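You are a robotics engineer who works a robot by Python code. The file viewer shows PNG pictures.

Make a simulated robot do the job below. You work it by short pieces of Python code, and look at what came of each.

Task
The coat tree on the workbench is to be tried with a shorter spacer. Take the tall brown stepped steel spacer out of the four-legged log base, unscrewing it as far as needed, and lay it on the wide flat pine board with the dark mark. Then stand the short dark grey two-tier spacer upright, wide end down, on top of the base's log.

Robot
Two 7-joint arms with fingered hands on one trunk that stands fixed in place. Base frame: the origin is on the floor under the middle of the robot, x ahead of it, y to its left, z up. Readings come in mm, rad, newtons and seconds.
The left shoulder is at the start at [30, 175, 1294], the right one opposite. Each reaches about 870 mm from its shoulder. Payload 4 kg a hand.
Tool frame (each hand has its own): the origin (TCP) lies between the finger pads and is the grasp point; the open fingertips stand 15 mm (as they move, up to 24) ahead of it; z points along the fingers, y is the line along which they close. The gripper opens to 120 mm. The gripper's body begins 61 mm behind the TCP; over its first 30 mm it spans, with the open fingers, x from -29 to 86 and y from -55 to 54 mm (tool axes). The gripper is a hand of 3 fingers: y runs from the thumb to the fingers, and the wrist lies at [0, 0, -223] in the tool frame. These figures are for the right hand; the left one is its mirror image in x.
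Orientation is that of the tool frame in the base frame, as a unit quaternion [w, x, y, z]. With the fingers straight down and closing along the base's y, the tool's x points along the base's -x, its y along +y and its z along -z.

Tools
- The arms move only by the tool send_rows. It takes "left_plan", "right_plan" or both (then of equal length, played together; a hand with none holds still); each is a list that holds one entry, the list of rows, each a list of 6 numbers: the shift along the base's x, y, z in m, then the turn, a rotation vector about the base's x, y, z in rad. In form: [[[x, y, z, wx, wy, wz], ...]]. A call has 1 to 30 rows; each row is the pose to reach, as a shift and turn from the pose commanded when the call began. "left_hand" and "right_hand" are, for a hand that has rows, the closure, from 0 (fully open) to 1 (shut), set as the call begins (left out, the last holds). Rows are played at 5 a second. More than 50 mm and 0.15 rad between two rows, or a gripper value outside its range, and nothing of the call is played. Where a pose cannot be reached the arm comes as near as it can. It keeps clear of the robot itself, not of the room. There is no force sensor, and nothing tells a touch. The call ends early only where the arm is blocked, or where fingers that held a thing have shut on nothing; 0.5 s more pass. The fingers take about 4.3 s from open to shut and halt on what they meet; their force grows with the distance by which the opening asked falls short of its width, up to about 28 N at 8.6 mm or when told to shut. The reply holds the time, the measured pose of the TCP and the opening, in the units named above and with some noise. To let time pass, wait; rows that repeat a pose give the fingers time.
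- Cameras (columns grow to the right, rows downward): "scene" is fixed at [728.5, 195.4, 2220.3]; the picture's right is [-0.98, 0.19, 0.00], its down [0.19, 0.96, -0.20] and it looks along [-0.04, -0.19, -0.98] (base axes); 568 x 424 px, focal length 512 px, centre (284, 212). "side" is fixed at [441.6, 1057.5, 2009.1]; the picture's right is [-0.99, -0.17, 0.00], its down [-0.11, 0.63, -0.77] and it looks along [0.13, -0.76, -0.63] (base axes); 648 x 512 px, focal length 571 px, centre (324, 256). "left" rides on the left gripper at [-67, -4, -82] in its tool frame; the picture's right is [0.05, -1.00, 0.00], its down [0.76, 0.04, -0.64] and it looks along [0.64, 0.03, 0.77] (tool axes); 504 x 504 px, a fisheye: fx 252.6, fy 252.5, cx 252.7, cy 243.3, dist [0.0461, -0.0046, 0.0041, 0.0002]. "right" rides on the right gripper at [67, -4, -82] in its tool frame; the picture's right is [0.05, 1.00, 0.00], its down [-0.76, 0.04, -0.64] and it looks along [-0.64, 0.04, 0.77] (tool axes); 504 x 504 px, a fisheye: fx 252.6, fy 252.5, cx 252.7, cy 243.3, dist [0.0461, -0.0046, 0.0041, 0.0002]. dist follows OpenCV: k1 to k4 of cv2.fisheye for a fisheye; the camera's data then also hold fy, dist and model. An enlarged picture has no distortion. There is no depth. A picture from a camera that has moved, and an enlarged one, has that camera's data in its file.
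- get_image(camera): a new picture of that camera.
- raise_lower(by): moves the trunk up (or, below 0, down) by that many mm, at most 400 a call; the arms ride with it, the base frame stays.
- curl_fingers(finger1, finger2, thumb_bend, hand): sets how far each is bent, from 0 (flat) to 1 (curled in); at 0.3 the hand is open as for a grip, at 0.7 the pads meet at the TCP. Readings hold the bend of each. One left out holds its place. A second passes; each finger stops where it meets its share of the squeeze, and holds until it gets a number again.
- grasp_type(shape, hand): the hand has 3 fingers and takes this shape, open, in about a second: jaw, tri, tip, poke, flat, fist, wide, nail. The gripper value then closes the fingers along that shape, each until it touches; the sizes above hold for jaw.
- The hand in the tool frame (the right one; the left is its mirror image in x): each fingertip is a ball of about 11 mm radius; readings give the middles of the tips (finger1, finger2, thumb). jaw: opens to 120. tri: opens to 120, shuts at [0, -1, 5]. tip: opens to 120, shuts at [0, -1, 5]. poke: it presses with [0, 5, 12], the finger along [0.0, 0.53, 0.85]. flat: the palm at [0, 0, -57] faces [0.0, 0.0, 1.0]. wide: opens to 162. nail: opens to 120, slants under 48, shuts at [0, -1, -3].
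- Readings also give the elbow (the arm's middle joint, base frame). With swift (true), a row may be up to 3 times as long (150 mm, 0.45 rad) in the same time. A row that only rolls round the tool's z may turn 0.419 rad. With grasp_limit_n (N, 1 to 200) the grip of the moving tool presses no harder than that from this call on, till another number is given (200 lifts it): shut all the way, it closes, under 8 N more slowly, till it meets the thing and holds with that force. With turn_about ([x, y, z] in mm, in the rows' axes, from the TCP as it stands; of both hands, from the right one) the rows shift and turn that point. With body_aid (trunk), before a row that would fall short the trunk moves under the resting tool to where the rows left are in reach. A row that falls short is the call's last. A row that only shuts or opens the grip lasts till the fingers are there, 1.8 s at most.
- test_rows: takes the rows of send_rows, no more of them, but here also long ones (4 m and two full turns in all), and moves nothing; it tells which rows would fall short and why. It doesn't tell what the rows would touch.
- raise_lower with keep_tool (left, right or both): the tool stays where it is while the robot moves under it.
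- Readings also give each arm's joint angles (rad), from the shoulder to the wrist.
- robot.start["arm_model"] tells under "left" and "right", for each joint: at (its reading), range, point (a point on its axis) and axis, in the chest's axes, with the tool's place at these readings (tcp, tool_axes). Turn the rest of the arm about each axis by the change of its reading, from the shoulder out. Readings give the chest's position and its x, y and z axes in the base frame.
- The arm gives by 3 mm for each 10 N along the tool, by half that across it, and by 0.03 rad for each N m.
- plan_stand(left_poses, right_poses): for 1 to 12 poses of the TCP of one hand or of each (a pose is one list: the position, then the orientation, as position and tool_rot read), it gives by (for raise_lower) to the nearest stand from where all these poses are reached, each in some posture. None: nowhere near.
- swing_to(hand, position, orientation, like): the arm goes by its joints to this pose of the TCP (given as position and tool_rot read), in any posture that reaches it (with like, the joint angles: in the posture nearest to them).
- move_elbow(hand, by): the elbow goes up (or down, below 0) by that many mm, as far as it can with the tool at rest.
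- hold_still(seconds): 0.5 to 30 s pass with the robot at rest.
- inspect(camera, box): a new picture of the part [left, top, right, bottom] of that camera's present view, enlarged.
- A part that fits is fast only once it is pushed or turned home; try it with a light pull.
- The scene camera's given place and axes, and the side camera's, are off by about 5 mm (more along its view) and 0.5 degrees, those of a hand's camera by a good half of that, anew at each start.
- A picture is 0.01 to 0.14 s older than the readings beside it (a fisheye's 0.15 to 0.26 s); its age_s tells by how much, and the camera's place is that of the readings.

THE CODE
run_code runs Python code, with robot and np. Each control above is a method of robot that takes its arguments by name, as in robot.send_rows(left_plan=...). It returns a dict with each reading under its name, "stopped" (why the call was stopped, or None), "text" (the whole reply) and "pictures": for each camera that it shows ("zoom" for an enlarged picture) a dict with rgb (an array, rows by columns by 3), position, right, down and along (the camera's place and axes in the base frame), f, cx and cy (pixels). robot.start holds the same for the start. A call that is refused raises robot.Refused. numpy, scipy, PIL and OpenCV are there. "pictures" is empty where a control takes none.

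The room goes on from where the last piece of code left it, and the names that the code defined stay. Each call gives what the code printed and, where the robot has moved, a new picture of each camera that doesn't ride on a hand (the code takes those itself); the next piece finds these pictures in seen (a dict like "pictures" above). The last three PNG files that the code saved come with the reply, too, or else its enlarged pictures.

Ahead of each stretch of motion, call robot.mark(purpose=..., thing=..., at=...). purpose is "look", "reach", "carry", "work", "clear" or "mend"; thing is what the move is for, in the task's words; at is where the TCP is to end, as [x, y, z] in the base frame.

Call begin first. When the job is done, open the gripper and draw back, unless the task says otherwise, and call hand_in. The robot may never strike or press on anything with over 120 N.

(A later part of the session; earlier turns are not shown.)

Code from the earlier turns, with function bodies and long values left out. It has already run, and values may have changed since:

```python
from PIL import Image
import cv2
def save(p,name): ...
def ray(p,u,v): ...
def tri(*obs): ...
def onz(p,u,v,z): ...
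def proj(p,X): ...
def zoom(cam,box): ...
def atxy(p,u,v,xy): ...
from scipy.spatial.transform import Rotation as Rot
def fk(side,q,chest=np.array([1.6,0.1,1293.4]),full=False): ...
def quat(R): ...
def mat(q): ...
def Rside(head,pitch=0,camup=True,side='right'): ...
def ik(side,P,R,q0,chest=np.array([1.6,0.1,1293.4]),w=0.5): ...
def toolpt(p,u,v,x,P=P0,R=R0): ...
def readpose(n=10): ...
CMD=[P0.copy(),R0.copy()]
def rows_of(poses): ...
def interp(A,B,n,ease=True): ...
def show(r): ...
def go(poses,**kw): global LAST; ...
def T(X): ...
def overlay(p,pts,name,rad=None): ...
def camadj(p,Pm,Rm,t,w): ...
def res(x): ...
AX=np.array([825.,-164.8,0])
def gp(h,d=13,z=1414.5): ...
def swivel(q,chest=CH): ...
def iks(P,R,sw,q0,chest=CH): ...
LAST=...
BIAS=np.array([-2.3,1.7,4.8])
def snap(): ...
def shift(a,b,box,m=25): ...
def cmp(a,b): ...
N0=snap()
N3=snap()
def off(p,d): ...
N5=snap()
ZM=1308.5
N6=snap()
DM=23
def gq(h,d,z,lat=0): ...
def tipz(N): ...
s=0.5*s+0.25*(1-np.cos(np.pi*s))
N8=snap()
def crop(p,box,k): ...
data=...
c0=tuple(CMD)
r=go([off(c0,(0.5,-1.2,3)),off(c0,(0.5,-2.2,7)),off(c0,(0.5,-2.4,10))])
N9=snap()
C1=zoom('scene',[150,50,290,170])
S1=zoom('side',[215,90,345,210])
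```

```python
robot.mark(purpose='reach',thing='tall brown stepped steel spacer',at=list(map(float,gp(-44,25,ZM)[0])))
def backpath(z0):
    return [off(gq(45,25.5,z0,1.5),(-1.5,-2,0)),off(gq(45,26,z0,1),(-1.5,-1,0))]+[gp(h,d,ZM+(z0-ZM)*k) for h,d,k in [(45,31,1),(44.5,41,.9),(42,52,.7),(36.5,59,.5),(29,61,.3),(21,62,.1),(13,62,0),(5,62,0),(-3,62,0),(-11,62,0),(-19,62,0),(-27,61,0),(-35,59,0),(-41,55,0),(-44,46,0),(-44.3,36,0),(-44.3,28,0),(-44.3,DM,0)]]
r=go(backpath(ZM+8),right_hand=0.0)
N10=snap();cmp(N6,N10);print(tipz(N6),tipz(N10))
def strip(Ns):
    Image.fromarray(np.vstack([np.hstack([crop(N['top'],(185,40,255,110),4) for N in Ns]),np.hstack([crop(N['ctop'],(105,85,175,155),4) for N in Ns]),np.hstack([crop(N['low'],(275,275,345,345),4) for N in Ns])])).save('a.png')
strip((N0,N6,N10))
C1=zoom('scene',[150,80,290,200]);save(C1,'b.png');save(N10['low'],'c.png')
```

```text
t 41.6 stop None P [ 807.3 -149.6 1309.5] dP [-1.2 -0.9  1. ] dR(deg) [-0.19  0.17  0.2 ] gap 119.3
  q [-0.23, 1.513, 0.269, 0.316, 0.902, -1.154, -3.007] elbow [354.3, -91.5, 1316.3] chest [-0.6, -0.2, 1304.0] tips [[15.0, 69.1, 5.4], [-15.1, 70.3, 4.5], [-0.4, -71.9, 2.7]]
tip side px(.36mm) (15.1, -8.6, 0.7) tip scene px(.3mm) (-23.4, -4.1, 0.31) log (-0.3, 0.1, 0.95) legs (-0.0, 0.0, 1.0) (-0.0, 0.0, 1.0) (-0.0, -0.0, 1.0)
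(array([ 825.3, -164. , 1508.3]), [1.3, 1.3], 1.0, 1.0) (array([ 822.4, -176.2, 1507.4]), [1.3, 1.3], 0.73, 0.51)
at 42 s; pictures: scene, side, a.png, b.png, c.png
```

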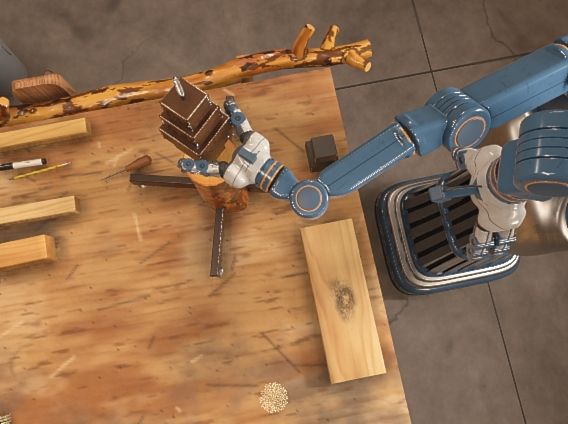

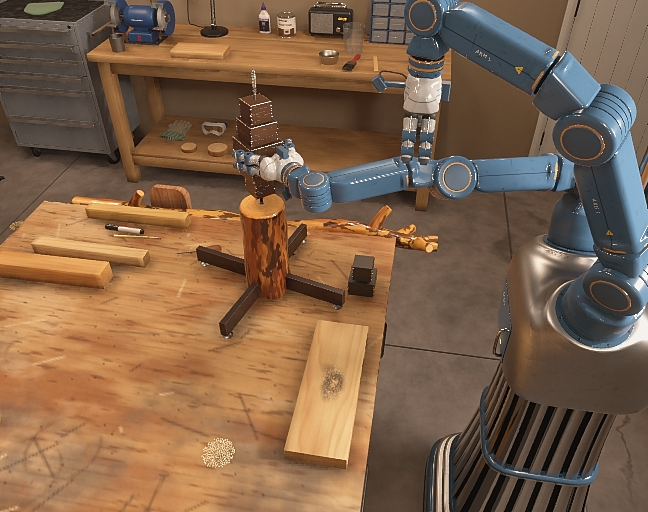

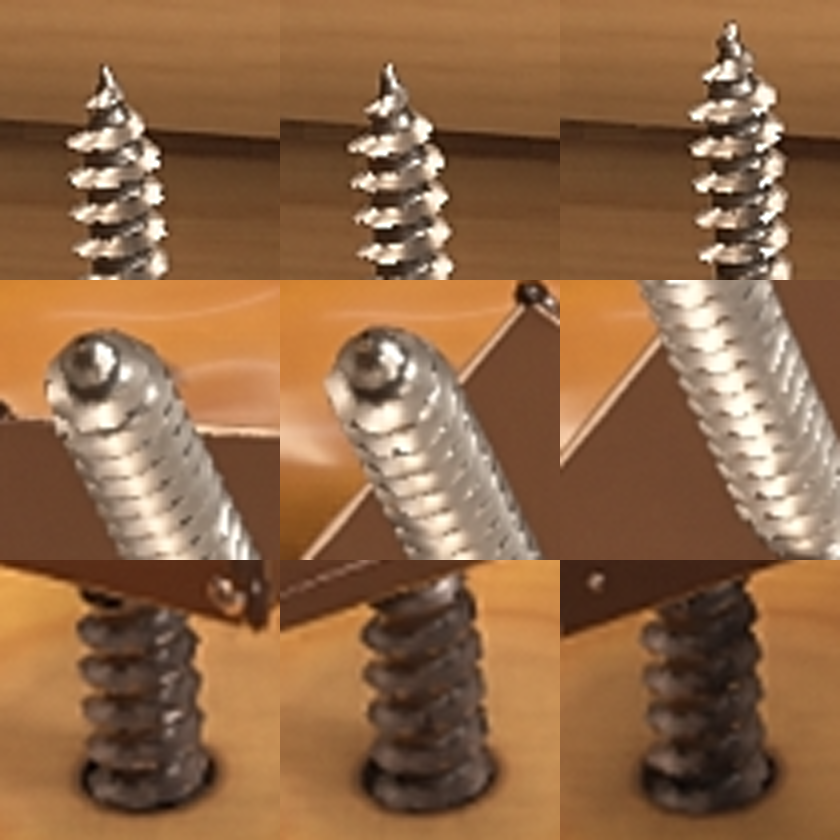

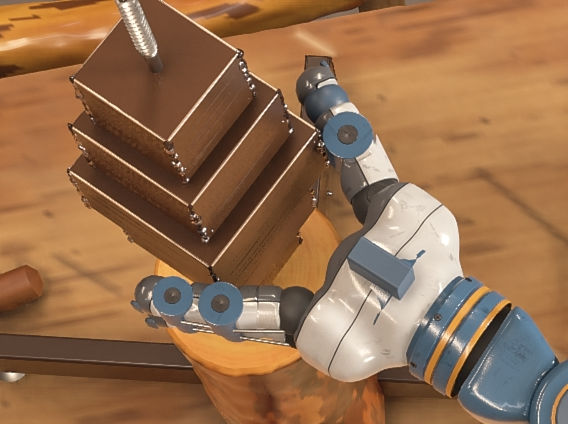

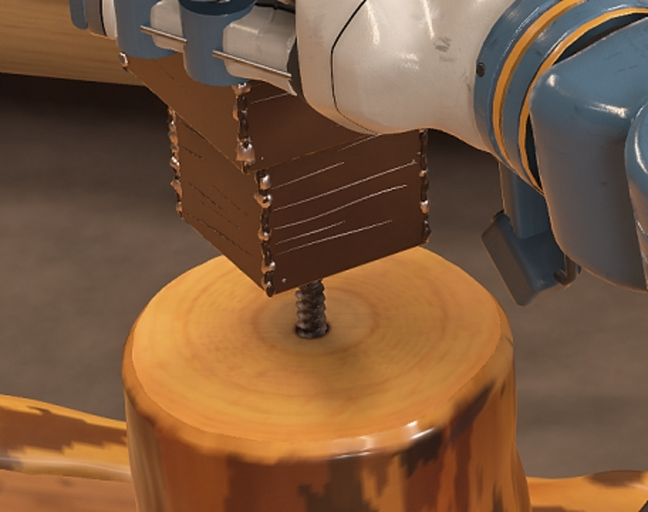

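```python
Image.fromarray(np.vstack([np.hstack([crop(N['top'],(380,260,648,512),2) for N in (N8,N9)]),np.hstack([crop(N['ctop'],(300,0,568,252),2) for N in (N8,N9)])])).save('a.png')
print('box',shift(N8['top'],N9['top'],(436,308,512,372)),shift(N8['ctop'],N9['ctop'],(400,5,460,80)))
print('wrist link',shift(N8['top'],N9['top'],(585,305,640,440)))
print('N3->5 box',shift(N3['top'],N5['top'],(400,95,485,165)),'link',shift(N3['top'],N5['top'],(560,95,640,250)))
save(N10['top'],'b.png');save(N10['ctop'],'c.png')
print(LAST['text'])
```

```text
box (-3.4, -13.5, 0.91) (-6.0, -8.9, 0.99)
wrist link (-2.7, -14.3, 0.92)
N3->5 box (0.9, -13.2, 0.92) link (1.0, -13.1, 0.98)
t: 41.6
left_position: [438.2, 93.2, 1511.2]
left_tool_rot: [0.0, 0.0, 1.0, 0.0]
left_finger_gap: 119.9
left_shape: jaw
left_bend: [0.3, 0.3, 0.3]
left_fingertips: [[-14.9, 71.5, 4.2], [15.4, 71.0, 5.0], [-0.5, -71.4, 3.0]]
left_joint angles: [-0.571, 0.421, -0.115, 0.986, -0.279, 1.885, 1.965]
left_elbow: [170.8, 189.6, 1605.8]
right_position: [807.3, -149.6, 1309.5]
right_tool_rot: [0.655, 0.264, 0.656, -0.267]
right_finger_gap: 119.3
right_shape: jaw
right_bend: [0.28, 0.3, 0.26]
right_fingertips: [[15.0, 69.1, 5.4], [-15.1, 70.3, 4.5], [-0.4, -71.9, 2.7]]
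right_joint angles: [-0.23, 1.513, 0.269, 0.316, 0.902, -1.154, -3.007]
right_elbow: [354.3, -91.5, 1316.3]
right joints allow a turn about the tool's z of: [6.109, 0.0]
trunk travel left (down, up): [-366.0, 174.0]
chest position: [-0.6, -0.2, 1304.0]
chest axes: [[1.0, 0.0001, -0.0002], [-0.0001, 1.0, 0.0002], [0.0002, -0.0002, 1.0]]
at 42 s; pictures: a.png, b.png, c.png
```

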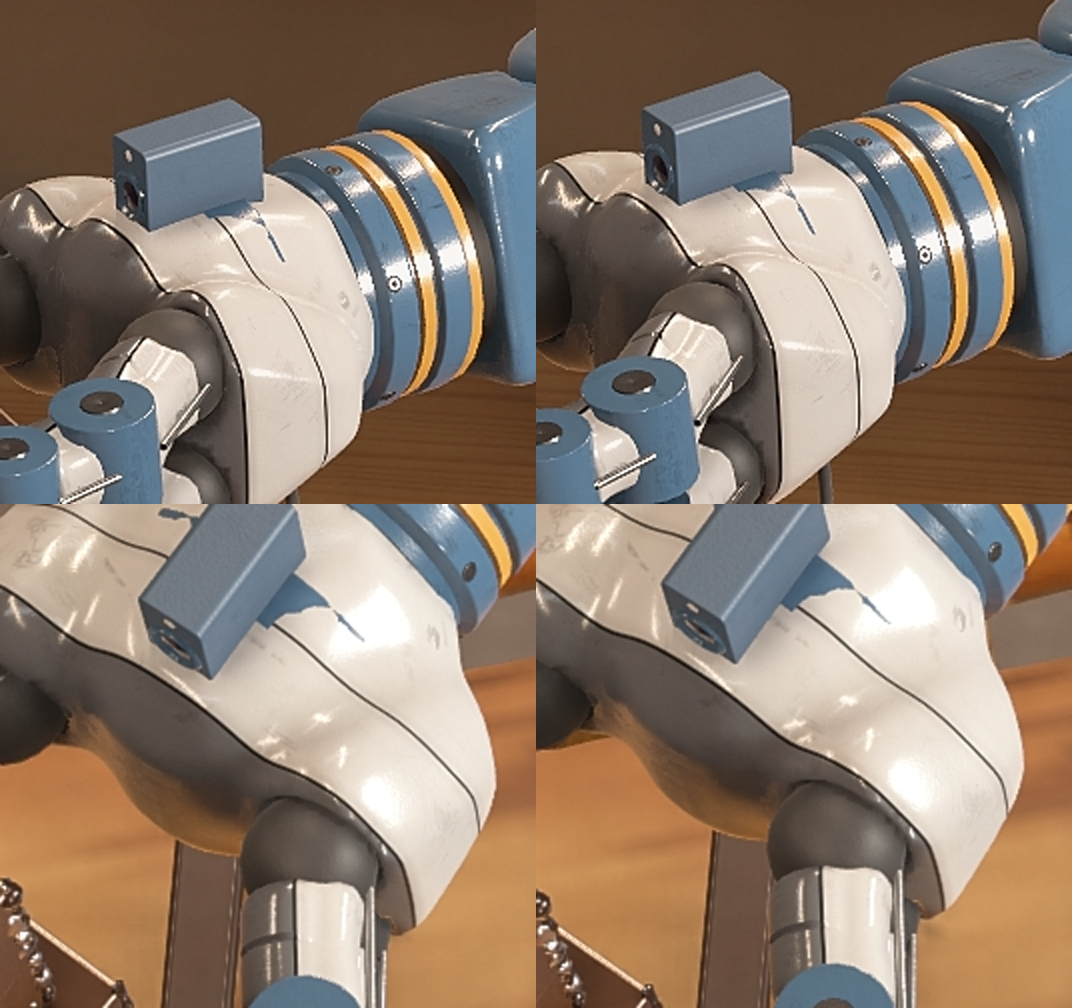

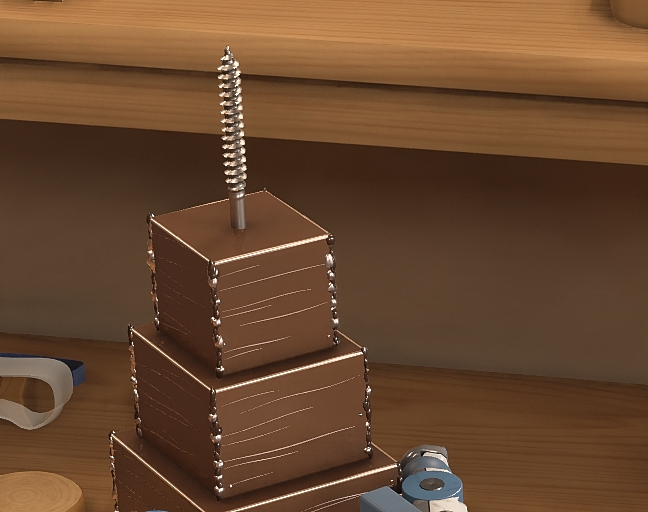

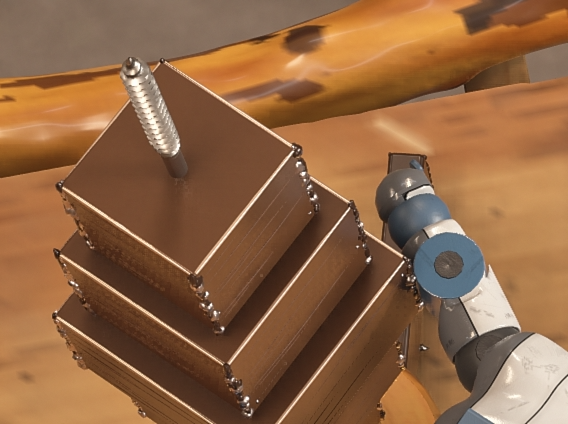

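```python
print(tri((N10['top'],227.75,45.25),(N10['ctop'],130.5,62)))
r=go([tuple(CMD)],right_hand=1.0)
print(r['text'])
N11=snap()
C1=zoom('scene',[150,70,290,190]);H1=robot.get_image(camera='right')['pictures']['right']
save(N11['top'],'a.png');save(N11['ctop'],'b.png');save(C1,'c.png')
```

```text
(array([ 820.1, -175.3, 1513.5]), [1.4, 1.4])
t 44.5 stop None P [ 807.  -150.  1309.3] dP [-1.5 -1.3  0.8] dR(deg) [-0.12  0.14  0.13] gap 107.4
  q [-0.229, 1.504, 0.267, 0.332, 0.901, -1.159, -2.998] elbow [353.1, -90.5, 1322.8] chest [-0.6, -0.1, 1304.0] tips [[14.5, 56.2, 8.2], [-15.1, 52.9, 4.5], [-0.1, -60.1, 6.6]]
t: 44.5
left_position: [438.1, 93.3, 1511.1]
left_tool_rot: [0.0, 0.0, 1.0, 0.0]
left_finger_gap: 119.9
left_shape: jaw
left_bend: [0.3, 0.3, 0.3]
left_fingertips: [[-14.9, 71.5, 4.2], [15.4, 71.0, 5.0], [-0.5, -71.4, 3.0]]
left_joint angles: [-0.571, 0.421, -0.115, 0.988, -0.279, 1.885, 1.965]
left_elbow: [170.8, 189.6, 1605.8]
right_position: [807.0, -150.0, 1309.3]
right_tool_rot: [0.655, 0.265, 0.656, -0.267]
right_finger_gap: 107.4
right_shape: jaw
right_bend: [0.38, 0.42, 0.32]
right_fingertips: [[14.5, 56.2, 8.2], [-15.1, 52.9, 4.5], [-0.1, -60.1, 6.6]]
right_joint angles: [-0.229, 1.504, 0.267, 0.332, 0.901, -1.159, -2.998]
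right_elbow: [353.1, -90.5, 1322.8]
right joints allow a turn about the tool's z of: [6.109, 0.0]
trunk travel left (down, up): [-366.0, 174.0]
chest position: [-0.6, -0.1, 1304.0]
chest axes: [[1.0, 0.0001, -0.0002], [-0.0001, 1.0, 0.0001], [0.0002, -0.0001, 1.0]]
at 45 s; pictures: scene, side, a.png, b.png, c.png
```

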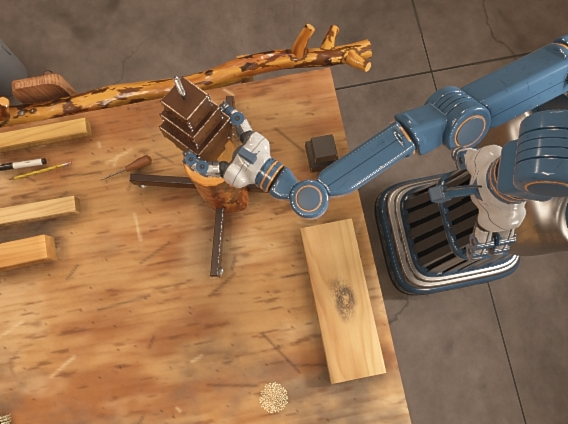

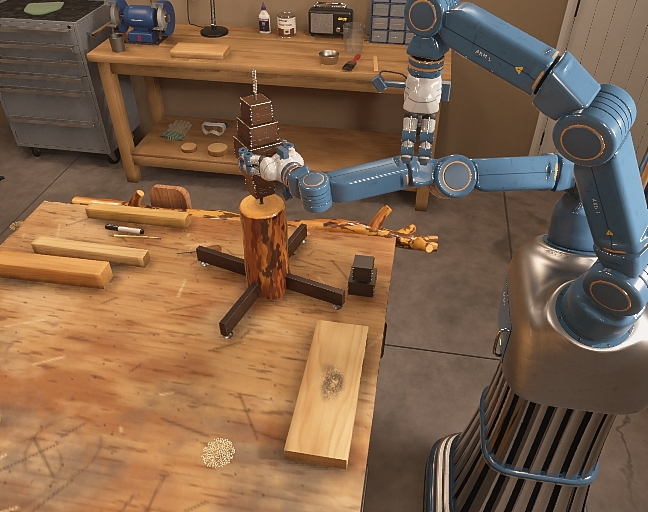

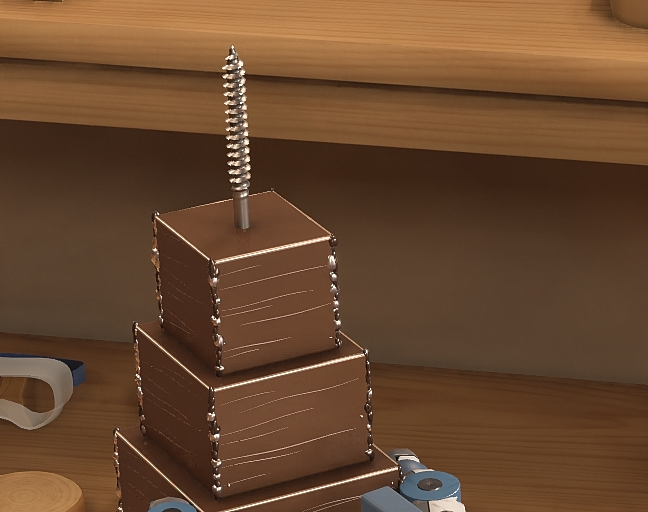

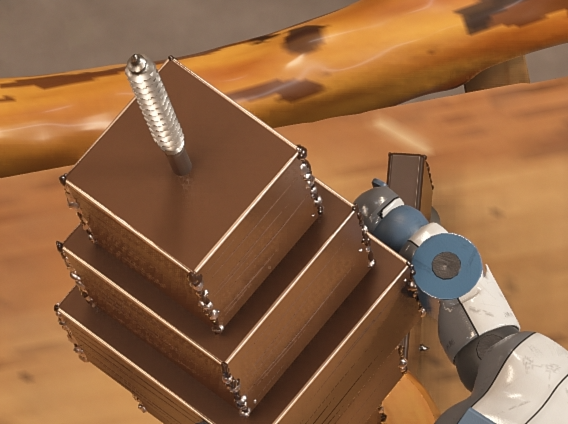

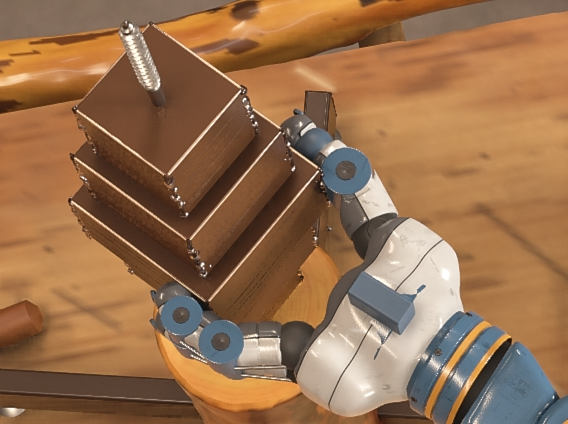

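```python
robot.mark(purpose='work',thing='tall brown stepped steel spacer',at=list(map(float,gp(44,25,ZM+8)[0])))
path=[]
for u in s:
    k=min(1,u/0.25)
    path.append(off(gq(-44.3+88.3*u,DM+(26.3-DM)*k,ZM+0.8+1.0*u,-4*k),(-1*u,-1.5*u,0)))
r=go(path,right_hand=1.0);print(r['right_bend'])
N12=snap();cmp(N6,N12);print(tipz(N12))
strip((N0,N6,N8,N12))
C1=zoom('scene',[150,50,290,170]);save(C1,'b.png');save(N12['low'],'c.png')
```

```text
t 48.2 stop None P [ 804.1 -183.9 1309.2] dP [ 1.8 -2.2 -1.1] dR(deg) [-0.8  -0.41 -0.41] gap 109.1
  q [0.318, 1.192, 0.272, 0.606, -1.972, -0.867, -0.342] elbow [340.8, -293.3, 1358.1] chest [-0.4, -1.2, 1304.3] tips [[14.6, 56.3, 8.5], [-14.0, 51.3, 6.5], [1.2, -60.3, 7.3]]
[0.38, 0.42, 0.32]
tip side px(.36mm) (0.8, 4.9, 0.75) tip scene px(.3mm) (3.0, 5.4, 0.55) log (0.0, 0.0, 1.0) legs (-0.0, 0.0, 1.0) (-0.0, 0.0, 1.0) (-0.0, -0.0, 1.0)
(array([ 824.8, -163.1, 1506.7]), [1.4, 1.4], 0.63, 0.46)
at 48 s; pictures: scene, side, a.png, b.png, c.png
```

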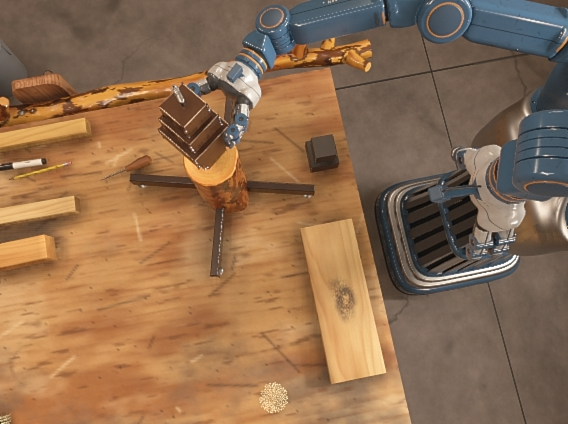

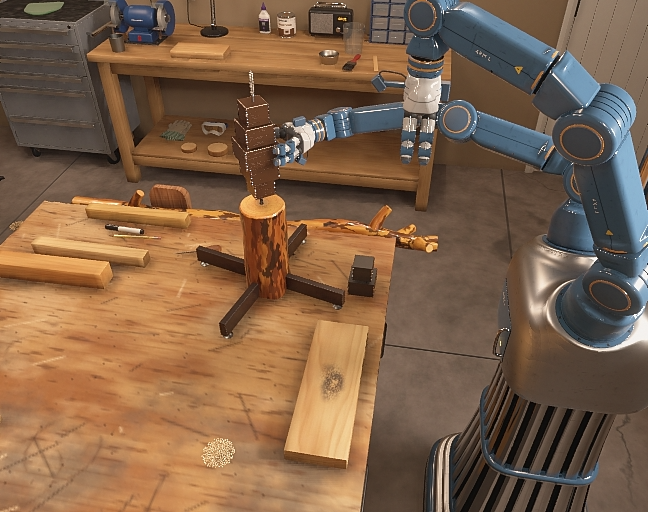

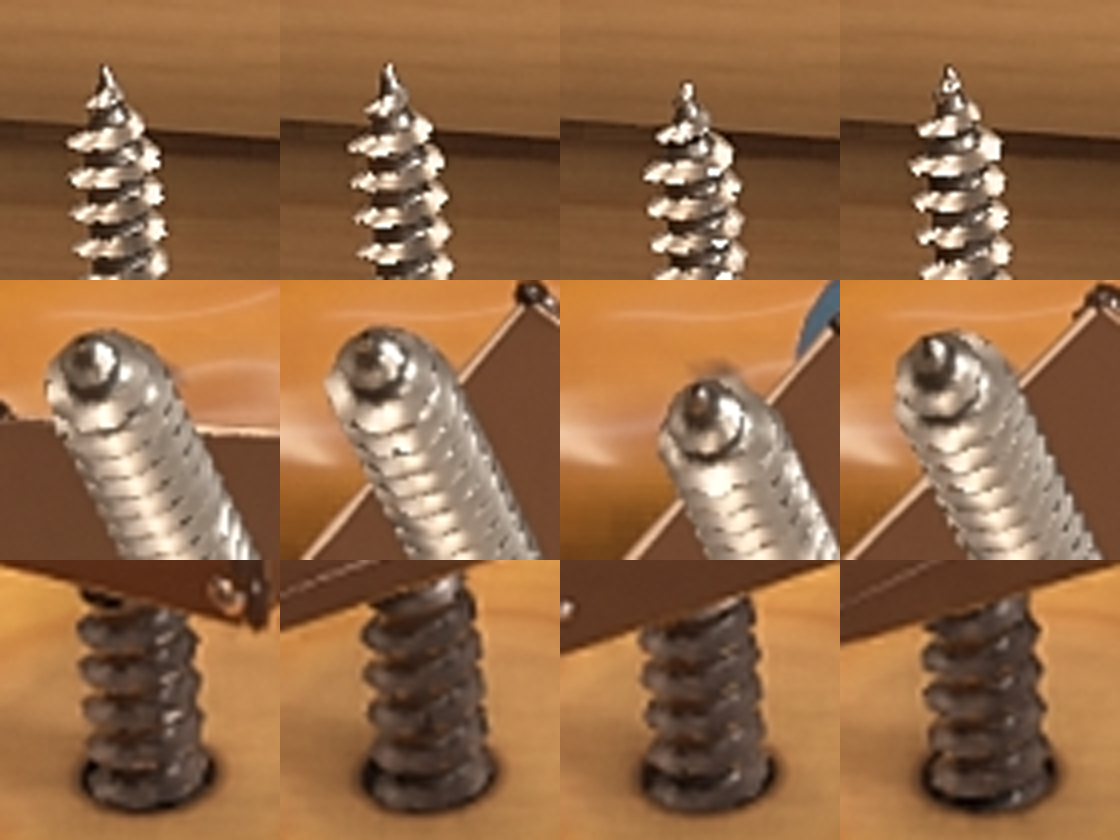

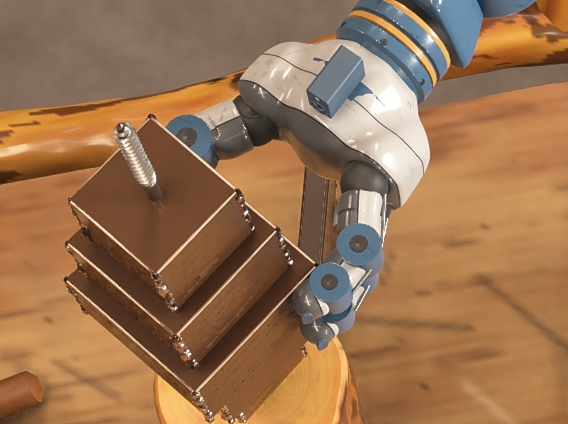

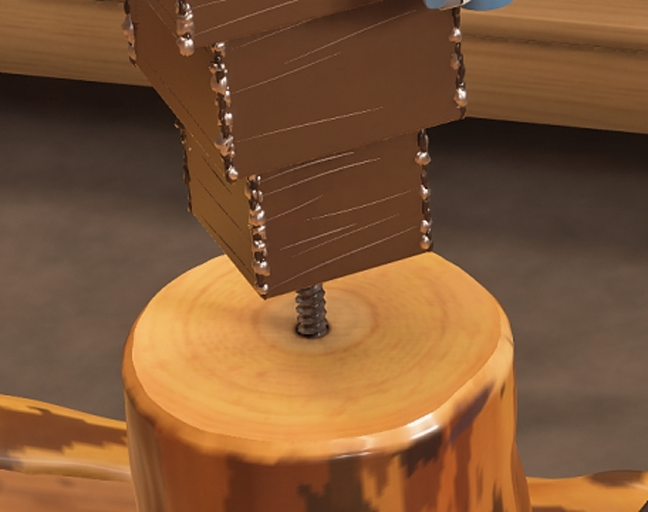

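```python
c0=tuple(CMD)
r=go([off(c0,(-0.6,0,3)),off(c0,(-1.4,0,7)),off(c0,(-2,0,10))])
N13=snap();cmp(N12,N13);print(r['chest axes'],shift(N12['low'],N13['low'],(210,60,300,295)))
strip((N0,N12,N13))
C1=zoom('scene',[150,50,290,170]);save(C1,'b.png');H1=robot.get_image(camera='right')['pictures']['right'];save(H1,'c.png')
```

```text
t 49.2 stop None P [ 803.  -182.9 1311.1] dP [ 2.7 -1.2 -9.2] dR(deg) [-0.53  0.22 -0.05] gap 107.7
  q [0.318, 1.178, 0.269, 0.625, -1.972, -0.867, -0.335] elbow [335.7, -290.9, 1363.0] chest [3.4, -0.4, 1305.0] tips [[16.1, 54.1, 9.3], [-14.3, 51.8, 5.3], [0.4, -60.9, 6.1]]
tip side px(.36mm) (-1.6, 1.1, 0.93) tip scene px(.3mm) (0.0, 4.9, 0.98) log (-0.0, 0.0, 1.0) legs (-0.0, 0.0, 1.0) (-0.0, 0.0, 1.0) (-0.0, -0.0, 1.0)
[[1.0, 0.0001, -0.0023], [-0.0001, 1.0, 0.0004], [0.0023, -0.0004, 1.0]] (0.1, 0.5, 0.97)
at 49 s; pictures: scene, side, a.png, b.png, c.png
```

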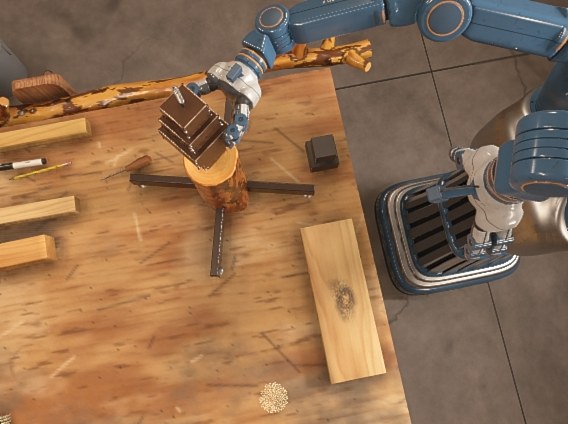

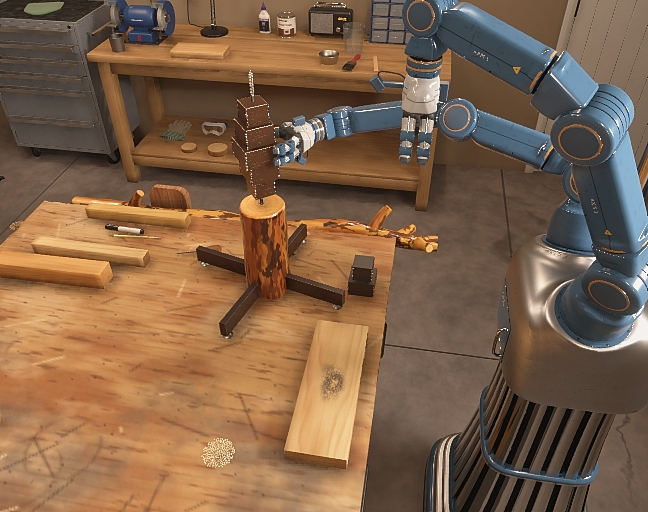

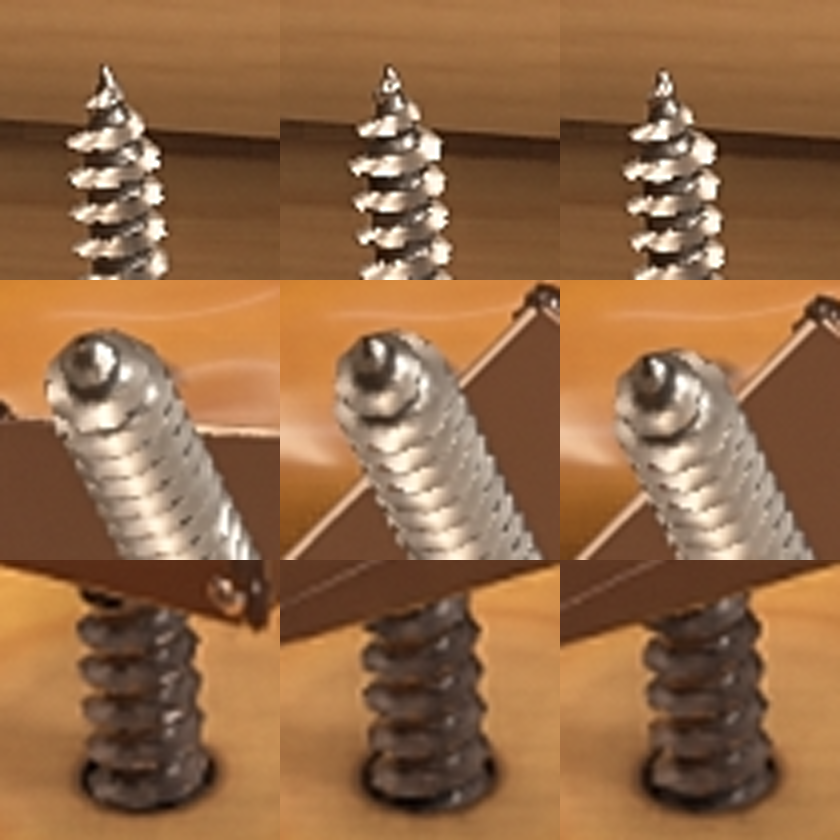

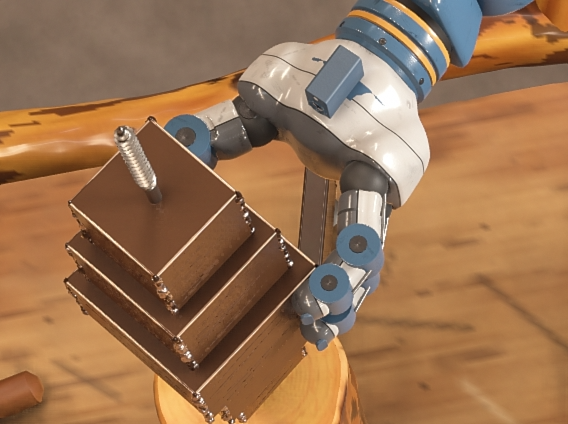

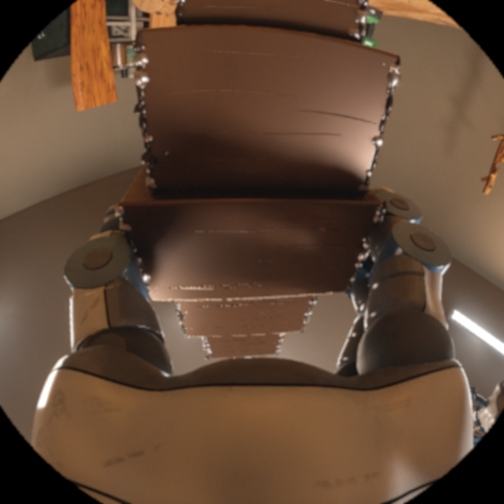

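```python
A=cv2.cvtColor(N12['top']['rgb'].astype(np.uint8),cv2.COLOR_RGB2GRAY);B=cv2.cvtColor(N13['top']['rgb'].astype(np.uint8),cv2.COLOR_RGB2GRAY)
mask=np.zeros_like(A);mask[280:,335:]=255
p0=cv2.goodFeaturesToTrack(A,60,0.02,18,mask=mask)
p1,st,er=cv2.calcOpticalFlowPyrLK(A,B,p0,None,winSize=(15,15))
im=crop(N13['top'],(330,270,648,512),4)
for a,b in zip(p0[:,0],p1[:,0]):
    d=b-a;u=((a-[330,270])*4).astype(int)
    cv2.circle(im,tuple(map(int,u)),3,(255,0,0),-1);cv2.putText(im,'%.1f,%.1f'%tuple(d),(int(u[0])-30,int(u[1])-6),0,0.5,(0,255,0),1,cv2.LINE_AA)
Image.fromarray(im).save('a.png')
qa=np.array([0.318,1.192,0.272,0.606,-1.972,-0.867,-0.342]);qb=np.array(r['right_joint angles'])
Pa,Ra=fk('right',qa);qc,e=ik('right',Pa+[-2,0,10],Ra,qa);print('cmd',(qc-qa).round(3),'got',(qb-qa).round(3),'fk',fk('right',qb)[0]-Pa,np.degrees(Rot.from_matrix(fk('right',qb)[1]@Ra.T).as_rotvec()))
J=np.array([(fk('right',qa+1e-4*np.eye(7)[i])[0]-Pa)/1e-4 for i in range(7)]);print(J.T.round(0))
```

```text
cmd [-0.001 -0.028  0.001  0.028  0.002  0.007  0.003] got [ 0.    -0.014 -0.003  0.019  0.     0.     0.007] fk [-2.03632676  1.03685224  2.11454546] [0.11151212 0.50649045 0.29927347]
[[  -6.    8.   -0.  -99.   38.  145.   -0.]
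 [-725.  250.  186.  269.  -39. -153.    0.]
 [-265. -692.  301. -350.  161.  -71.    0.]]
at 49 s; pictures: a.png
```

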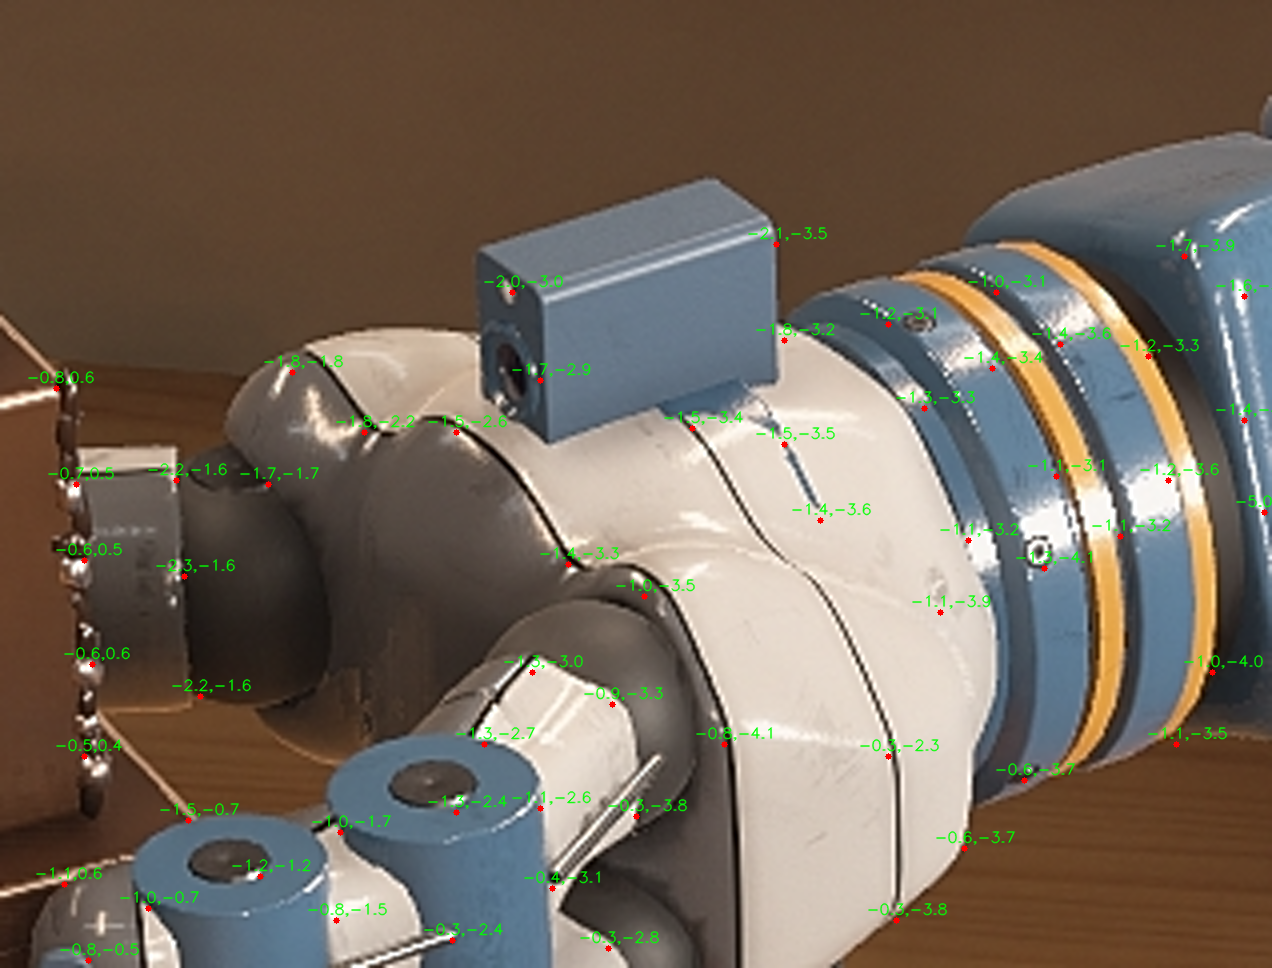

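```python
c0=tuple(CMD)
r=go([off(c0,(-0.7,-0.5,4)),off(c0,(-1.5,-1,8))])
N14=snap();cmp(N12,N14);print(r['chest axes'],shift(N12['low'],N14['low'],(210,60,300,295)))
def flow(a,b,box,name,k=4):
    A=cv2.cvtColor(a['rgb'].astype(np.uint8),cv2.COLOR_RGB2GRAY);B=cv2.cvtColor(b['rgb'].astype(np.uint8),cv2.COLOR_RGB2GRAY)
    mask=np.zeros_like(A);mask[box[1]:box[3],box[0]:box[2]]=255
    p0=cv2.goodFeaturesToTrack(A,50,0.02,20,mask=mask)
    p1,st,er=cv2.calcOpticalFlowPyrLK(A,B,p0,None,winSize=(15,15))
    im=crop(a,box,k)
    for x,y in zip(p0[:,0],p1[:,0]):
        d=y-x;u=((x-box[:2])*k).astype(int)
        cv2.circle(im,tuple(map(int,u)),3,(255,0,0),-1);cv2.putText(im,'%.1f,%.1f'%tuple(d),(int(u[0])-30,int(u[1])-6),0,0.5,(0,255,0),1,cv2.LINE_AA)
    Image.fromarray(im).save(name)
flow(N13['top'],N14['top'],(300,270,648,512),'a.png')
C1=zoom('scene',[150,50,290,170]);save(C1,'b.png');save(N14['low'],'c.png')
```

```text
t 50.0 stop None P [ 800.8 -182.7 1316. ] dP [  2.   -0.  -12.3] dR(deg) [-0.48  0.77  0.02] gap 108.2
  q [0.318, 1.155, 0.264, 0.651, -1.972, -0.864, -0.323] elbow [335.1, -294.0, 1370.8] chest [3.7, -0.3, 1305.0] tips [[16.1, 53.9, 8.8], [-14.4, 50.7, 6.3], [-0.1, -62.9, 6.3]]
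tip side px(.36mm) (-1.7, 0.8, 0.91) tip scene px(.3mm) (-0.3, 3.2, 0.94) log (0.0, -0.0, 1.0) legs (-0.0, 0.0, 1.0) (-0.0, 0.0, 1.0) (-0.0, -0.0, 1.0)
[[1.0, 0.0001, -0.0025], [-0.0001, 1.0, 0.0004], [0.0025, -0.0004, 1.0]] (-2.8, -0.3, 0.92)
at 50 s; pictures: scene, side, a.png, b.png, c.png
```

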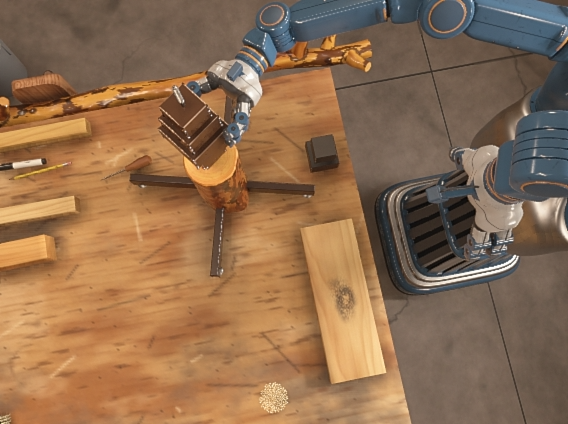

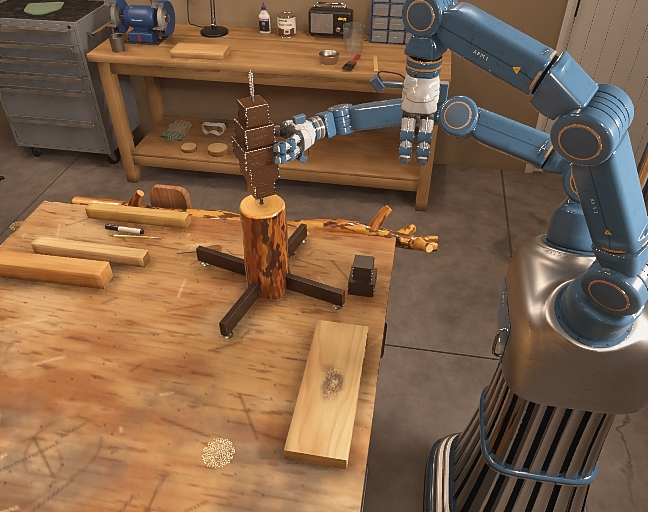

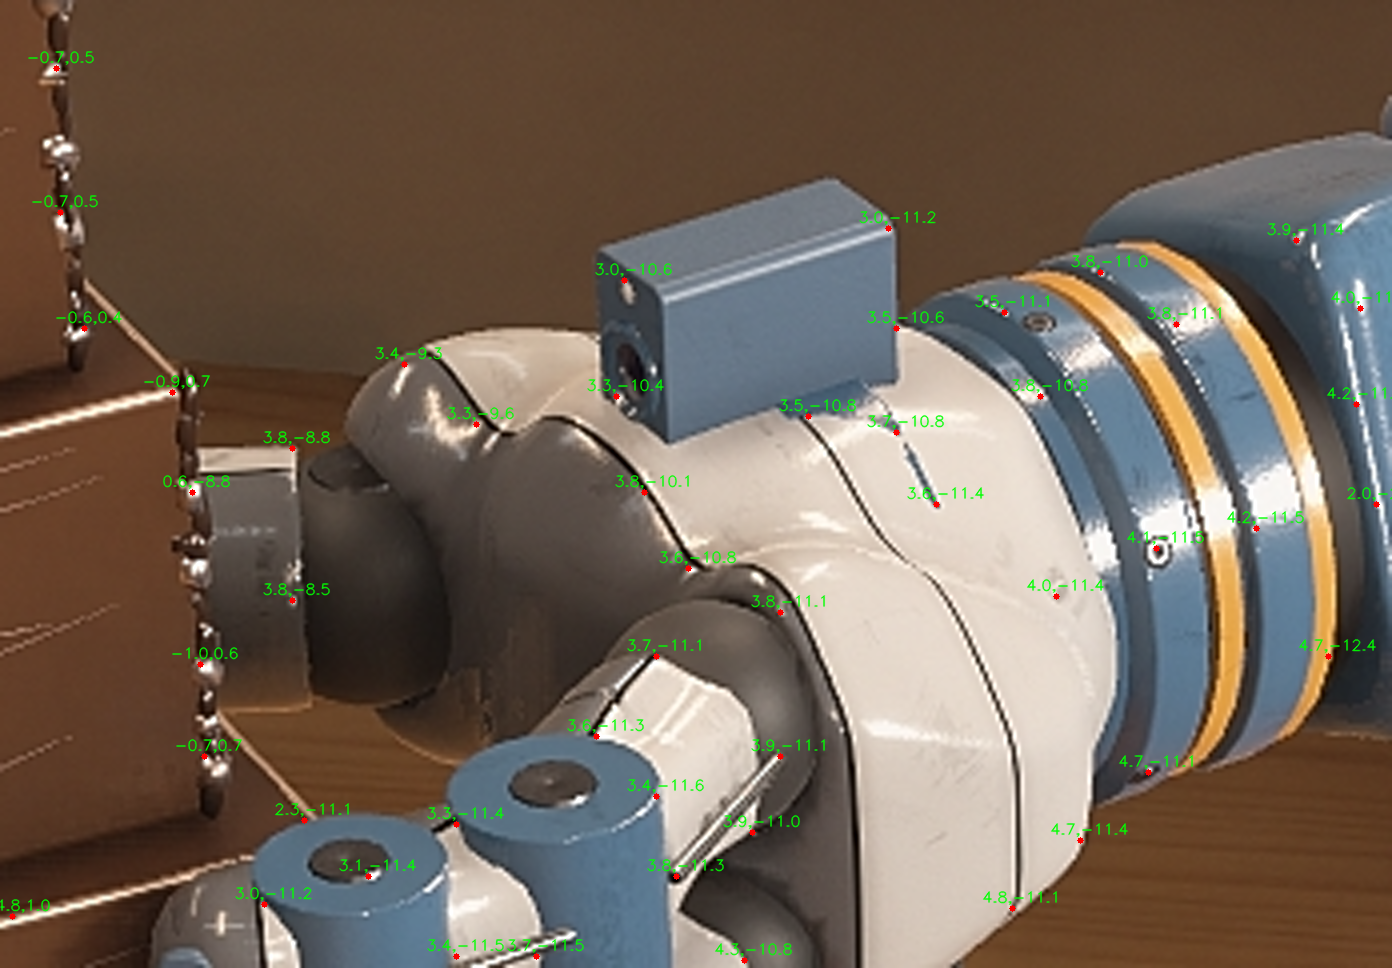

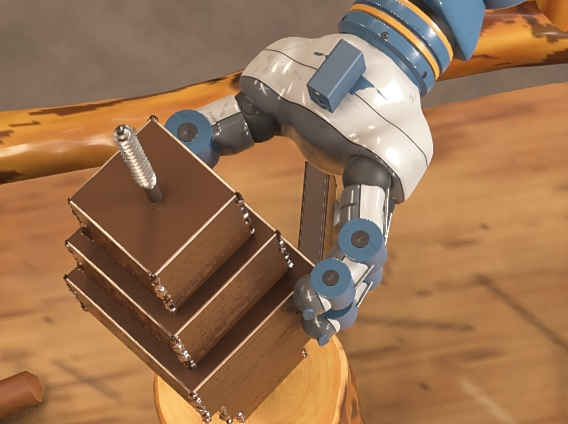

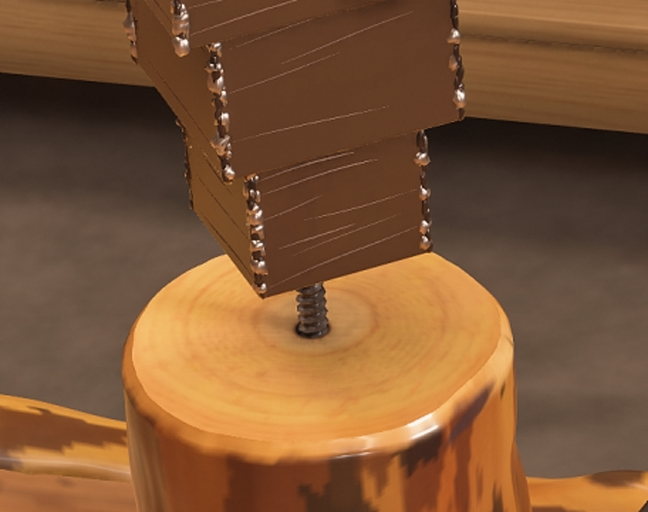

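```python
def about(p,deg,dz=0,c=None):
    c=AX if c is None else c
    Q=Rot.from_euler('z',deg,degrees=True).as_matrix();return (c+Q@(p[0]-c)+[0,0,dz],Q@p[1])
c0=tuple(CMD)
r=go([off(about(c0,1.5,-5),(0.7,0,0)),off(about(c0,3,-10),(1.3,0,0))])
robot.mark(purpose='reach',thing='tall brown stepped steel spacer',at=list(map(float,gp(-45,28,ZM)[0])))
def backpath2(z1,dend=28,hend=-45,lat=-2):
    c=tuple(CMD);z0=c[0][2];h0=np.degrees(np.arctan2(c[1][1,2],c[1][0,2]))
    p=[c,c,off(c,-4*c[1][:,2]),off(c,-13*c[1][:,2])]
    for h,d,k,l in [(h0-4,53,.8,0),(36.5,60,.6,0),(29,62,.4,0),(21,63,.25,0),(13,63,.1,0),(5,63,0,0),(-3,63,0,0),(-11,63,0,0),(-19,63,0,0),(-27,62,0,0),(-35,60,0,.3),(-41,56,0,.7),(hend+.5,47,0,1),(hend,38,0,1),(hend,dend+3,0,1),(hend,dend,0,1)]:
        p.append(gq(h,d,z1+(z0-z1)*k,lat*l))
    return p
r=go(backpath2(ZM-3),right_hand=0.0)
N15=snap();cmp(N12,N15)
C1=zoom('scene',[150,70,290,190]);save(C1,'b.png');save(N15['low'],'c.png')
```

```text
t 50.7 stop None P [ 802.4 -185.3 1314.9] dP [ 1.3 -1.3 -3.4] dR(deg) [-0.29  0.05 -0.25] gap 108.6
  q [0.291, 1.269, 0.215, 0.407, -2.021, -0.986, -0.194] elbow [347.1, -278.9, 1336.3] chest [2.4, -0.2, 1304.8] tips [[15.1, 54.2, 9.3], [-15.3, 50.7, 6.5], [-0.1, -62.9, 6.3]]
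t 56.4 stop None P [ 803.6 -142.4 1304.5] dP [-3.   1.2 -1. ] dR(deg) [-0.03  0.36  0.28] gap 119.3
  q [-0.281, 1.564, -0.016, 0.223, 1.199, -1.117, -3.023] elbow [349.2, -74.5, 1305.0] chest [-0.1, -0.6, 1304.8] tips [[15.3, 69.4, 5.3], [-15.4, 69.8, 5.3], [0.3, -72.8, 3.6]]
tip side px(.36mm) (0.1, -0.1, 0.96) tip scene px(.3mm) (0.0, -0.8, 0.98) log (-0.7, 0.1, 0.89) legs (-0.0, 0.0, 1.0) (-0.0, -0.0, 0.99) (-0.0, -0.0, 1.0)
at 56 s; pictures: scene, side, b.png, c.png
```

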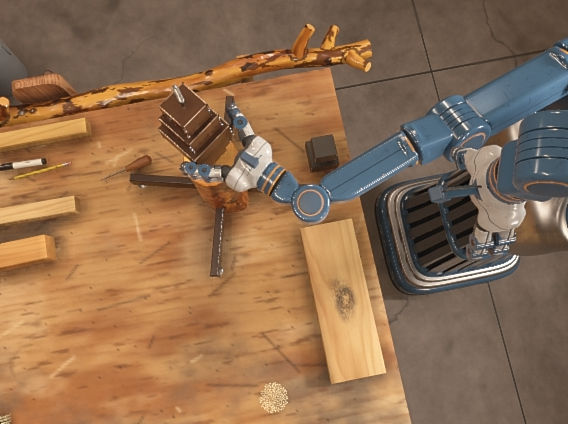

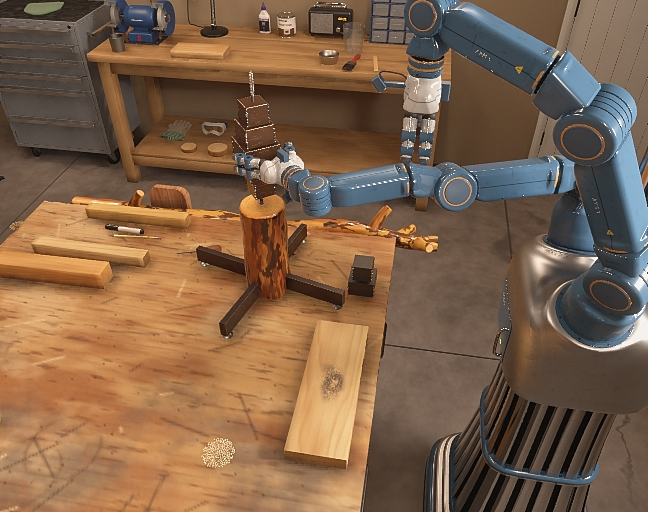

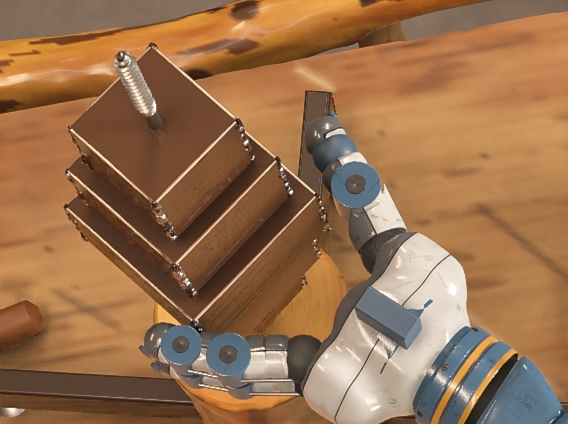

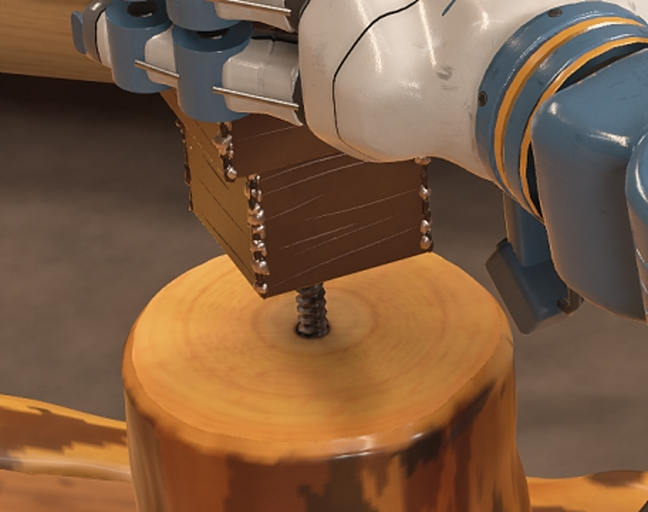

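```python
def heading(p,pts,z=1437):
    cs=np.array([onz(p,*a,z) for a in pts]);return np.round([np.degrees(np.arctan2(*(cs[(i+1)%4]-cs[i])[[1,0]]))%90 for i in range(4)],1),cs.mean(0)-BIAS
print(heading(C1,[(71,131),(155,205),(238,121),(152,46)]))
r=go([tuple(CMD)],right_hand=1.0);print(r['right_bend'])
N16=snap();cmp(N15,N16)
C1=zoom('scene',[150,70,290,190]);save(C1,'b.png');H1=robot.get_image(camera='right')['pictures']['right'];save(H1,'c.png')
```

```text
(array([36.9, 36.8, 36.7, 38.4]), array([ 826.95, -165.1 , 1432.2 ]))
t 59.0 stop None P [ 804.1 -143.1 1305.1] dP [-2.5  0.5 -0.4] dR(deg) [-0.01  0.18  0.21] gap 95.2
  q [-0.283, 1.562, -0.016, 0.225, 1.197, -1.119, -3.023] elbow [350.5, -75.2, 1306.5] chest [0.2, -0.2, 1304.8] tips [[14.7, 64.9, 6.8], [-15.2, 62.0, 6.7], [-0.3, -49.7, 2.9]]
[0.34, 0.35, 0.45]
tip side px(.36mm) (0.2, 0.0, 0.96) tip scene px(.3mm) (0.3, -0.1, 0.96) log (0.0, -0.0, 1.0) legs (-0.0, 0.0, 1.0) (-0.0, 0.0, 1.0) (-0.0, -0.0, 1.0)
at 59 s; pictures: scene, side, b.png, c.png
```

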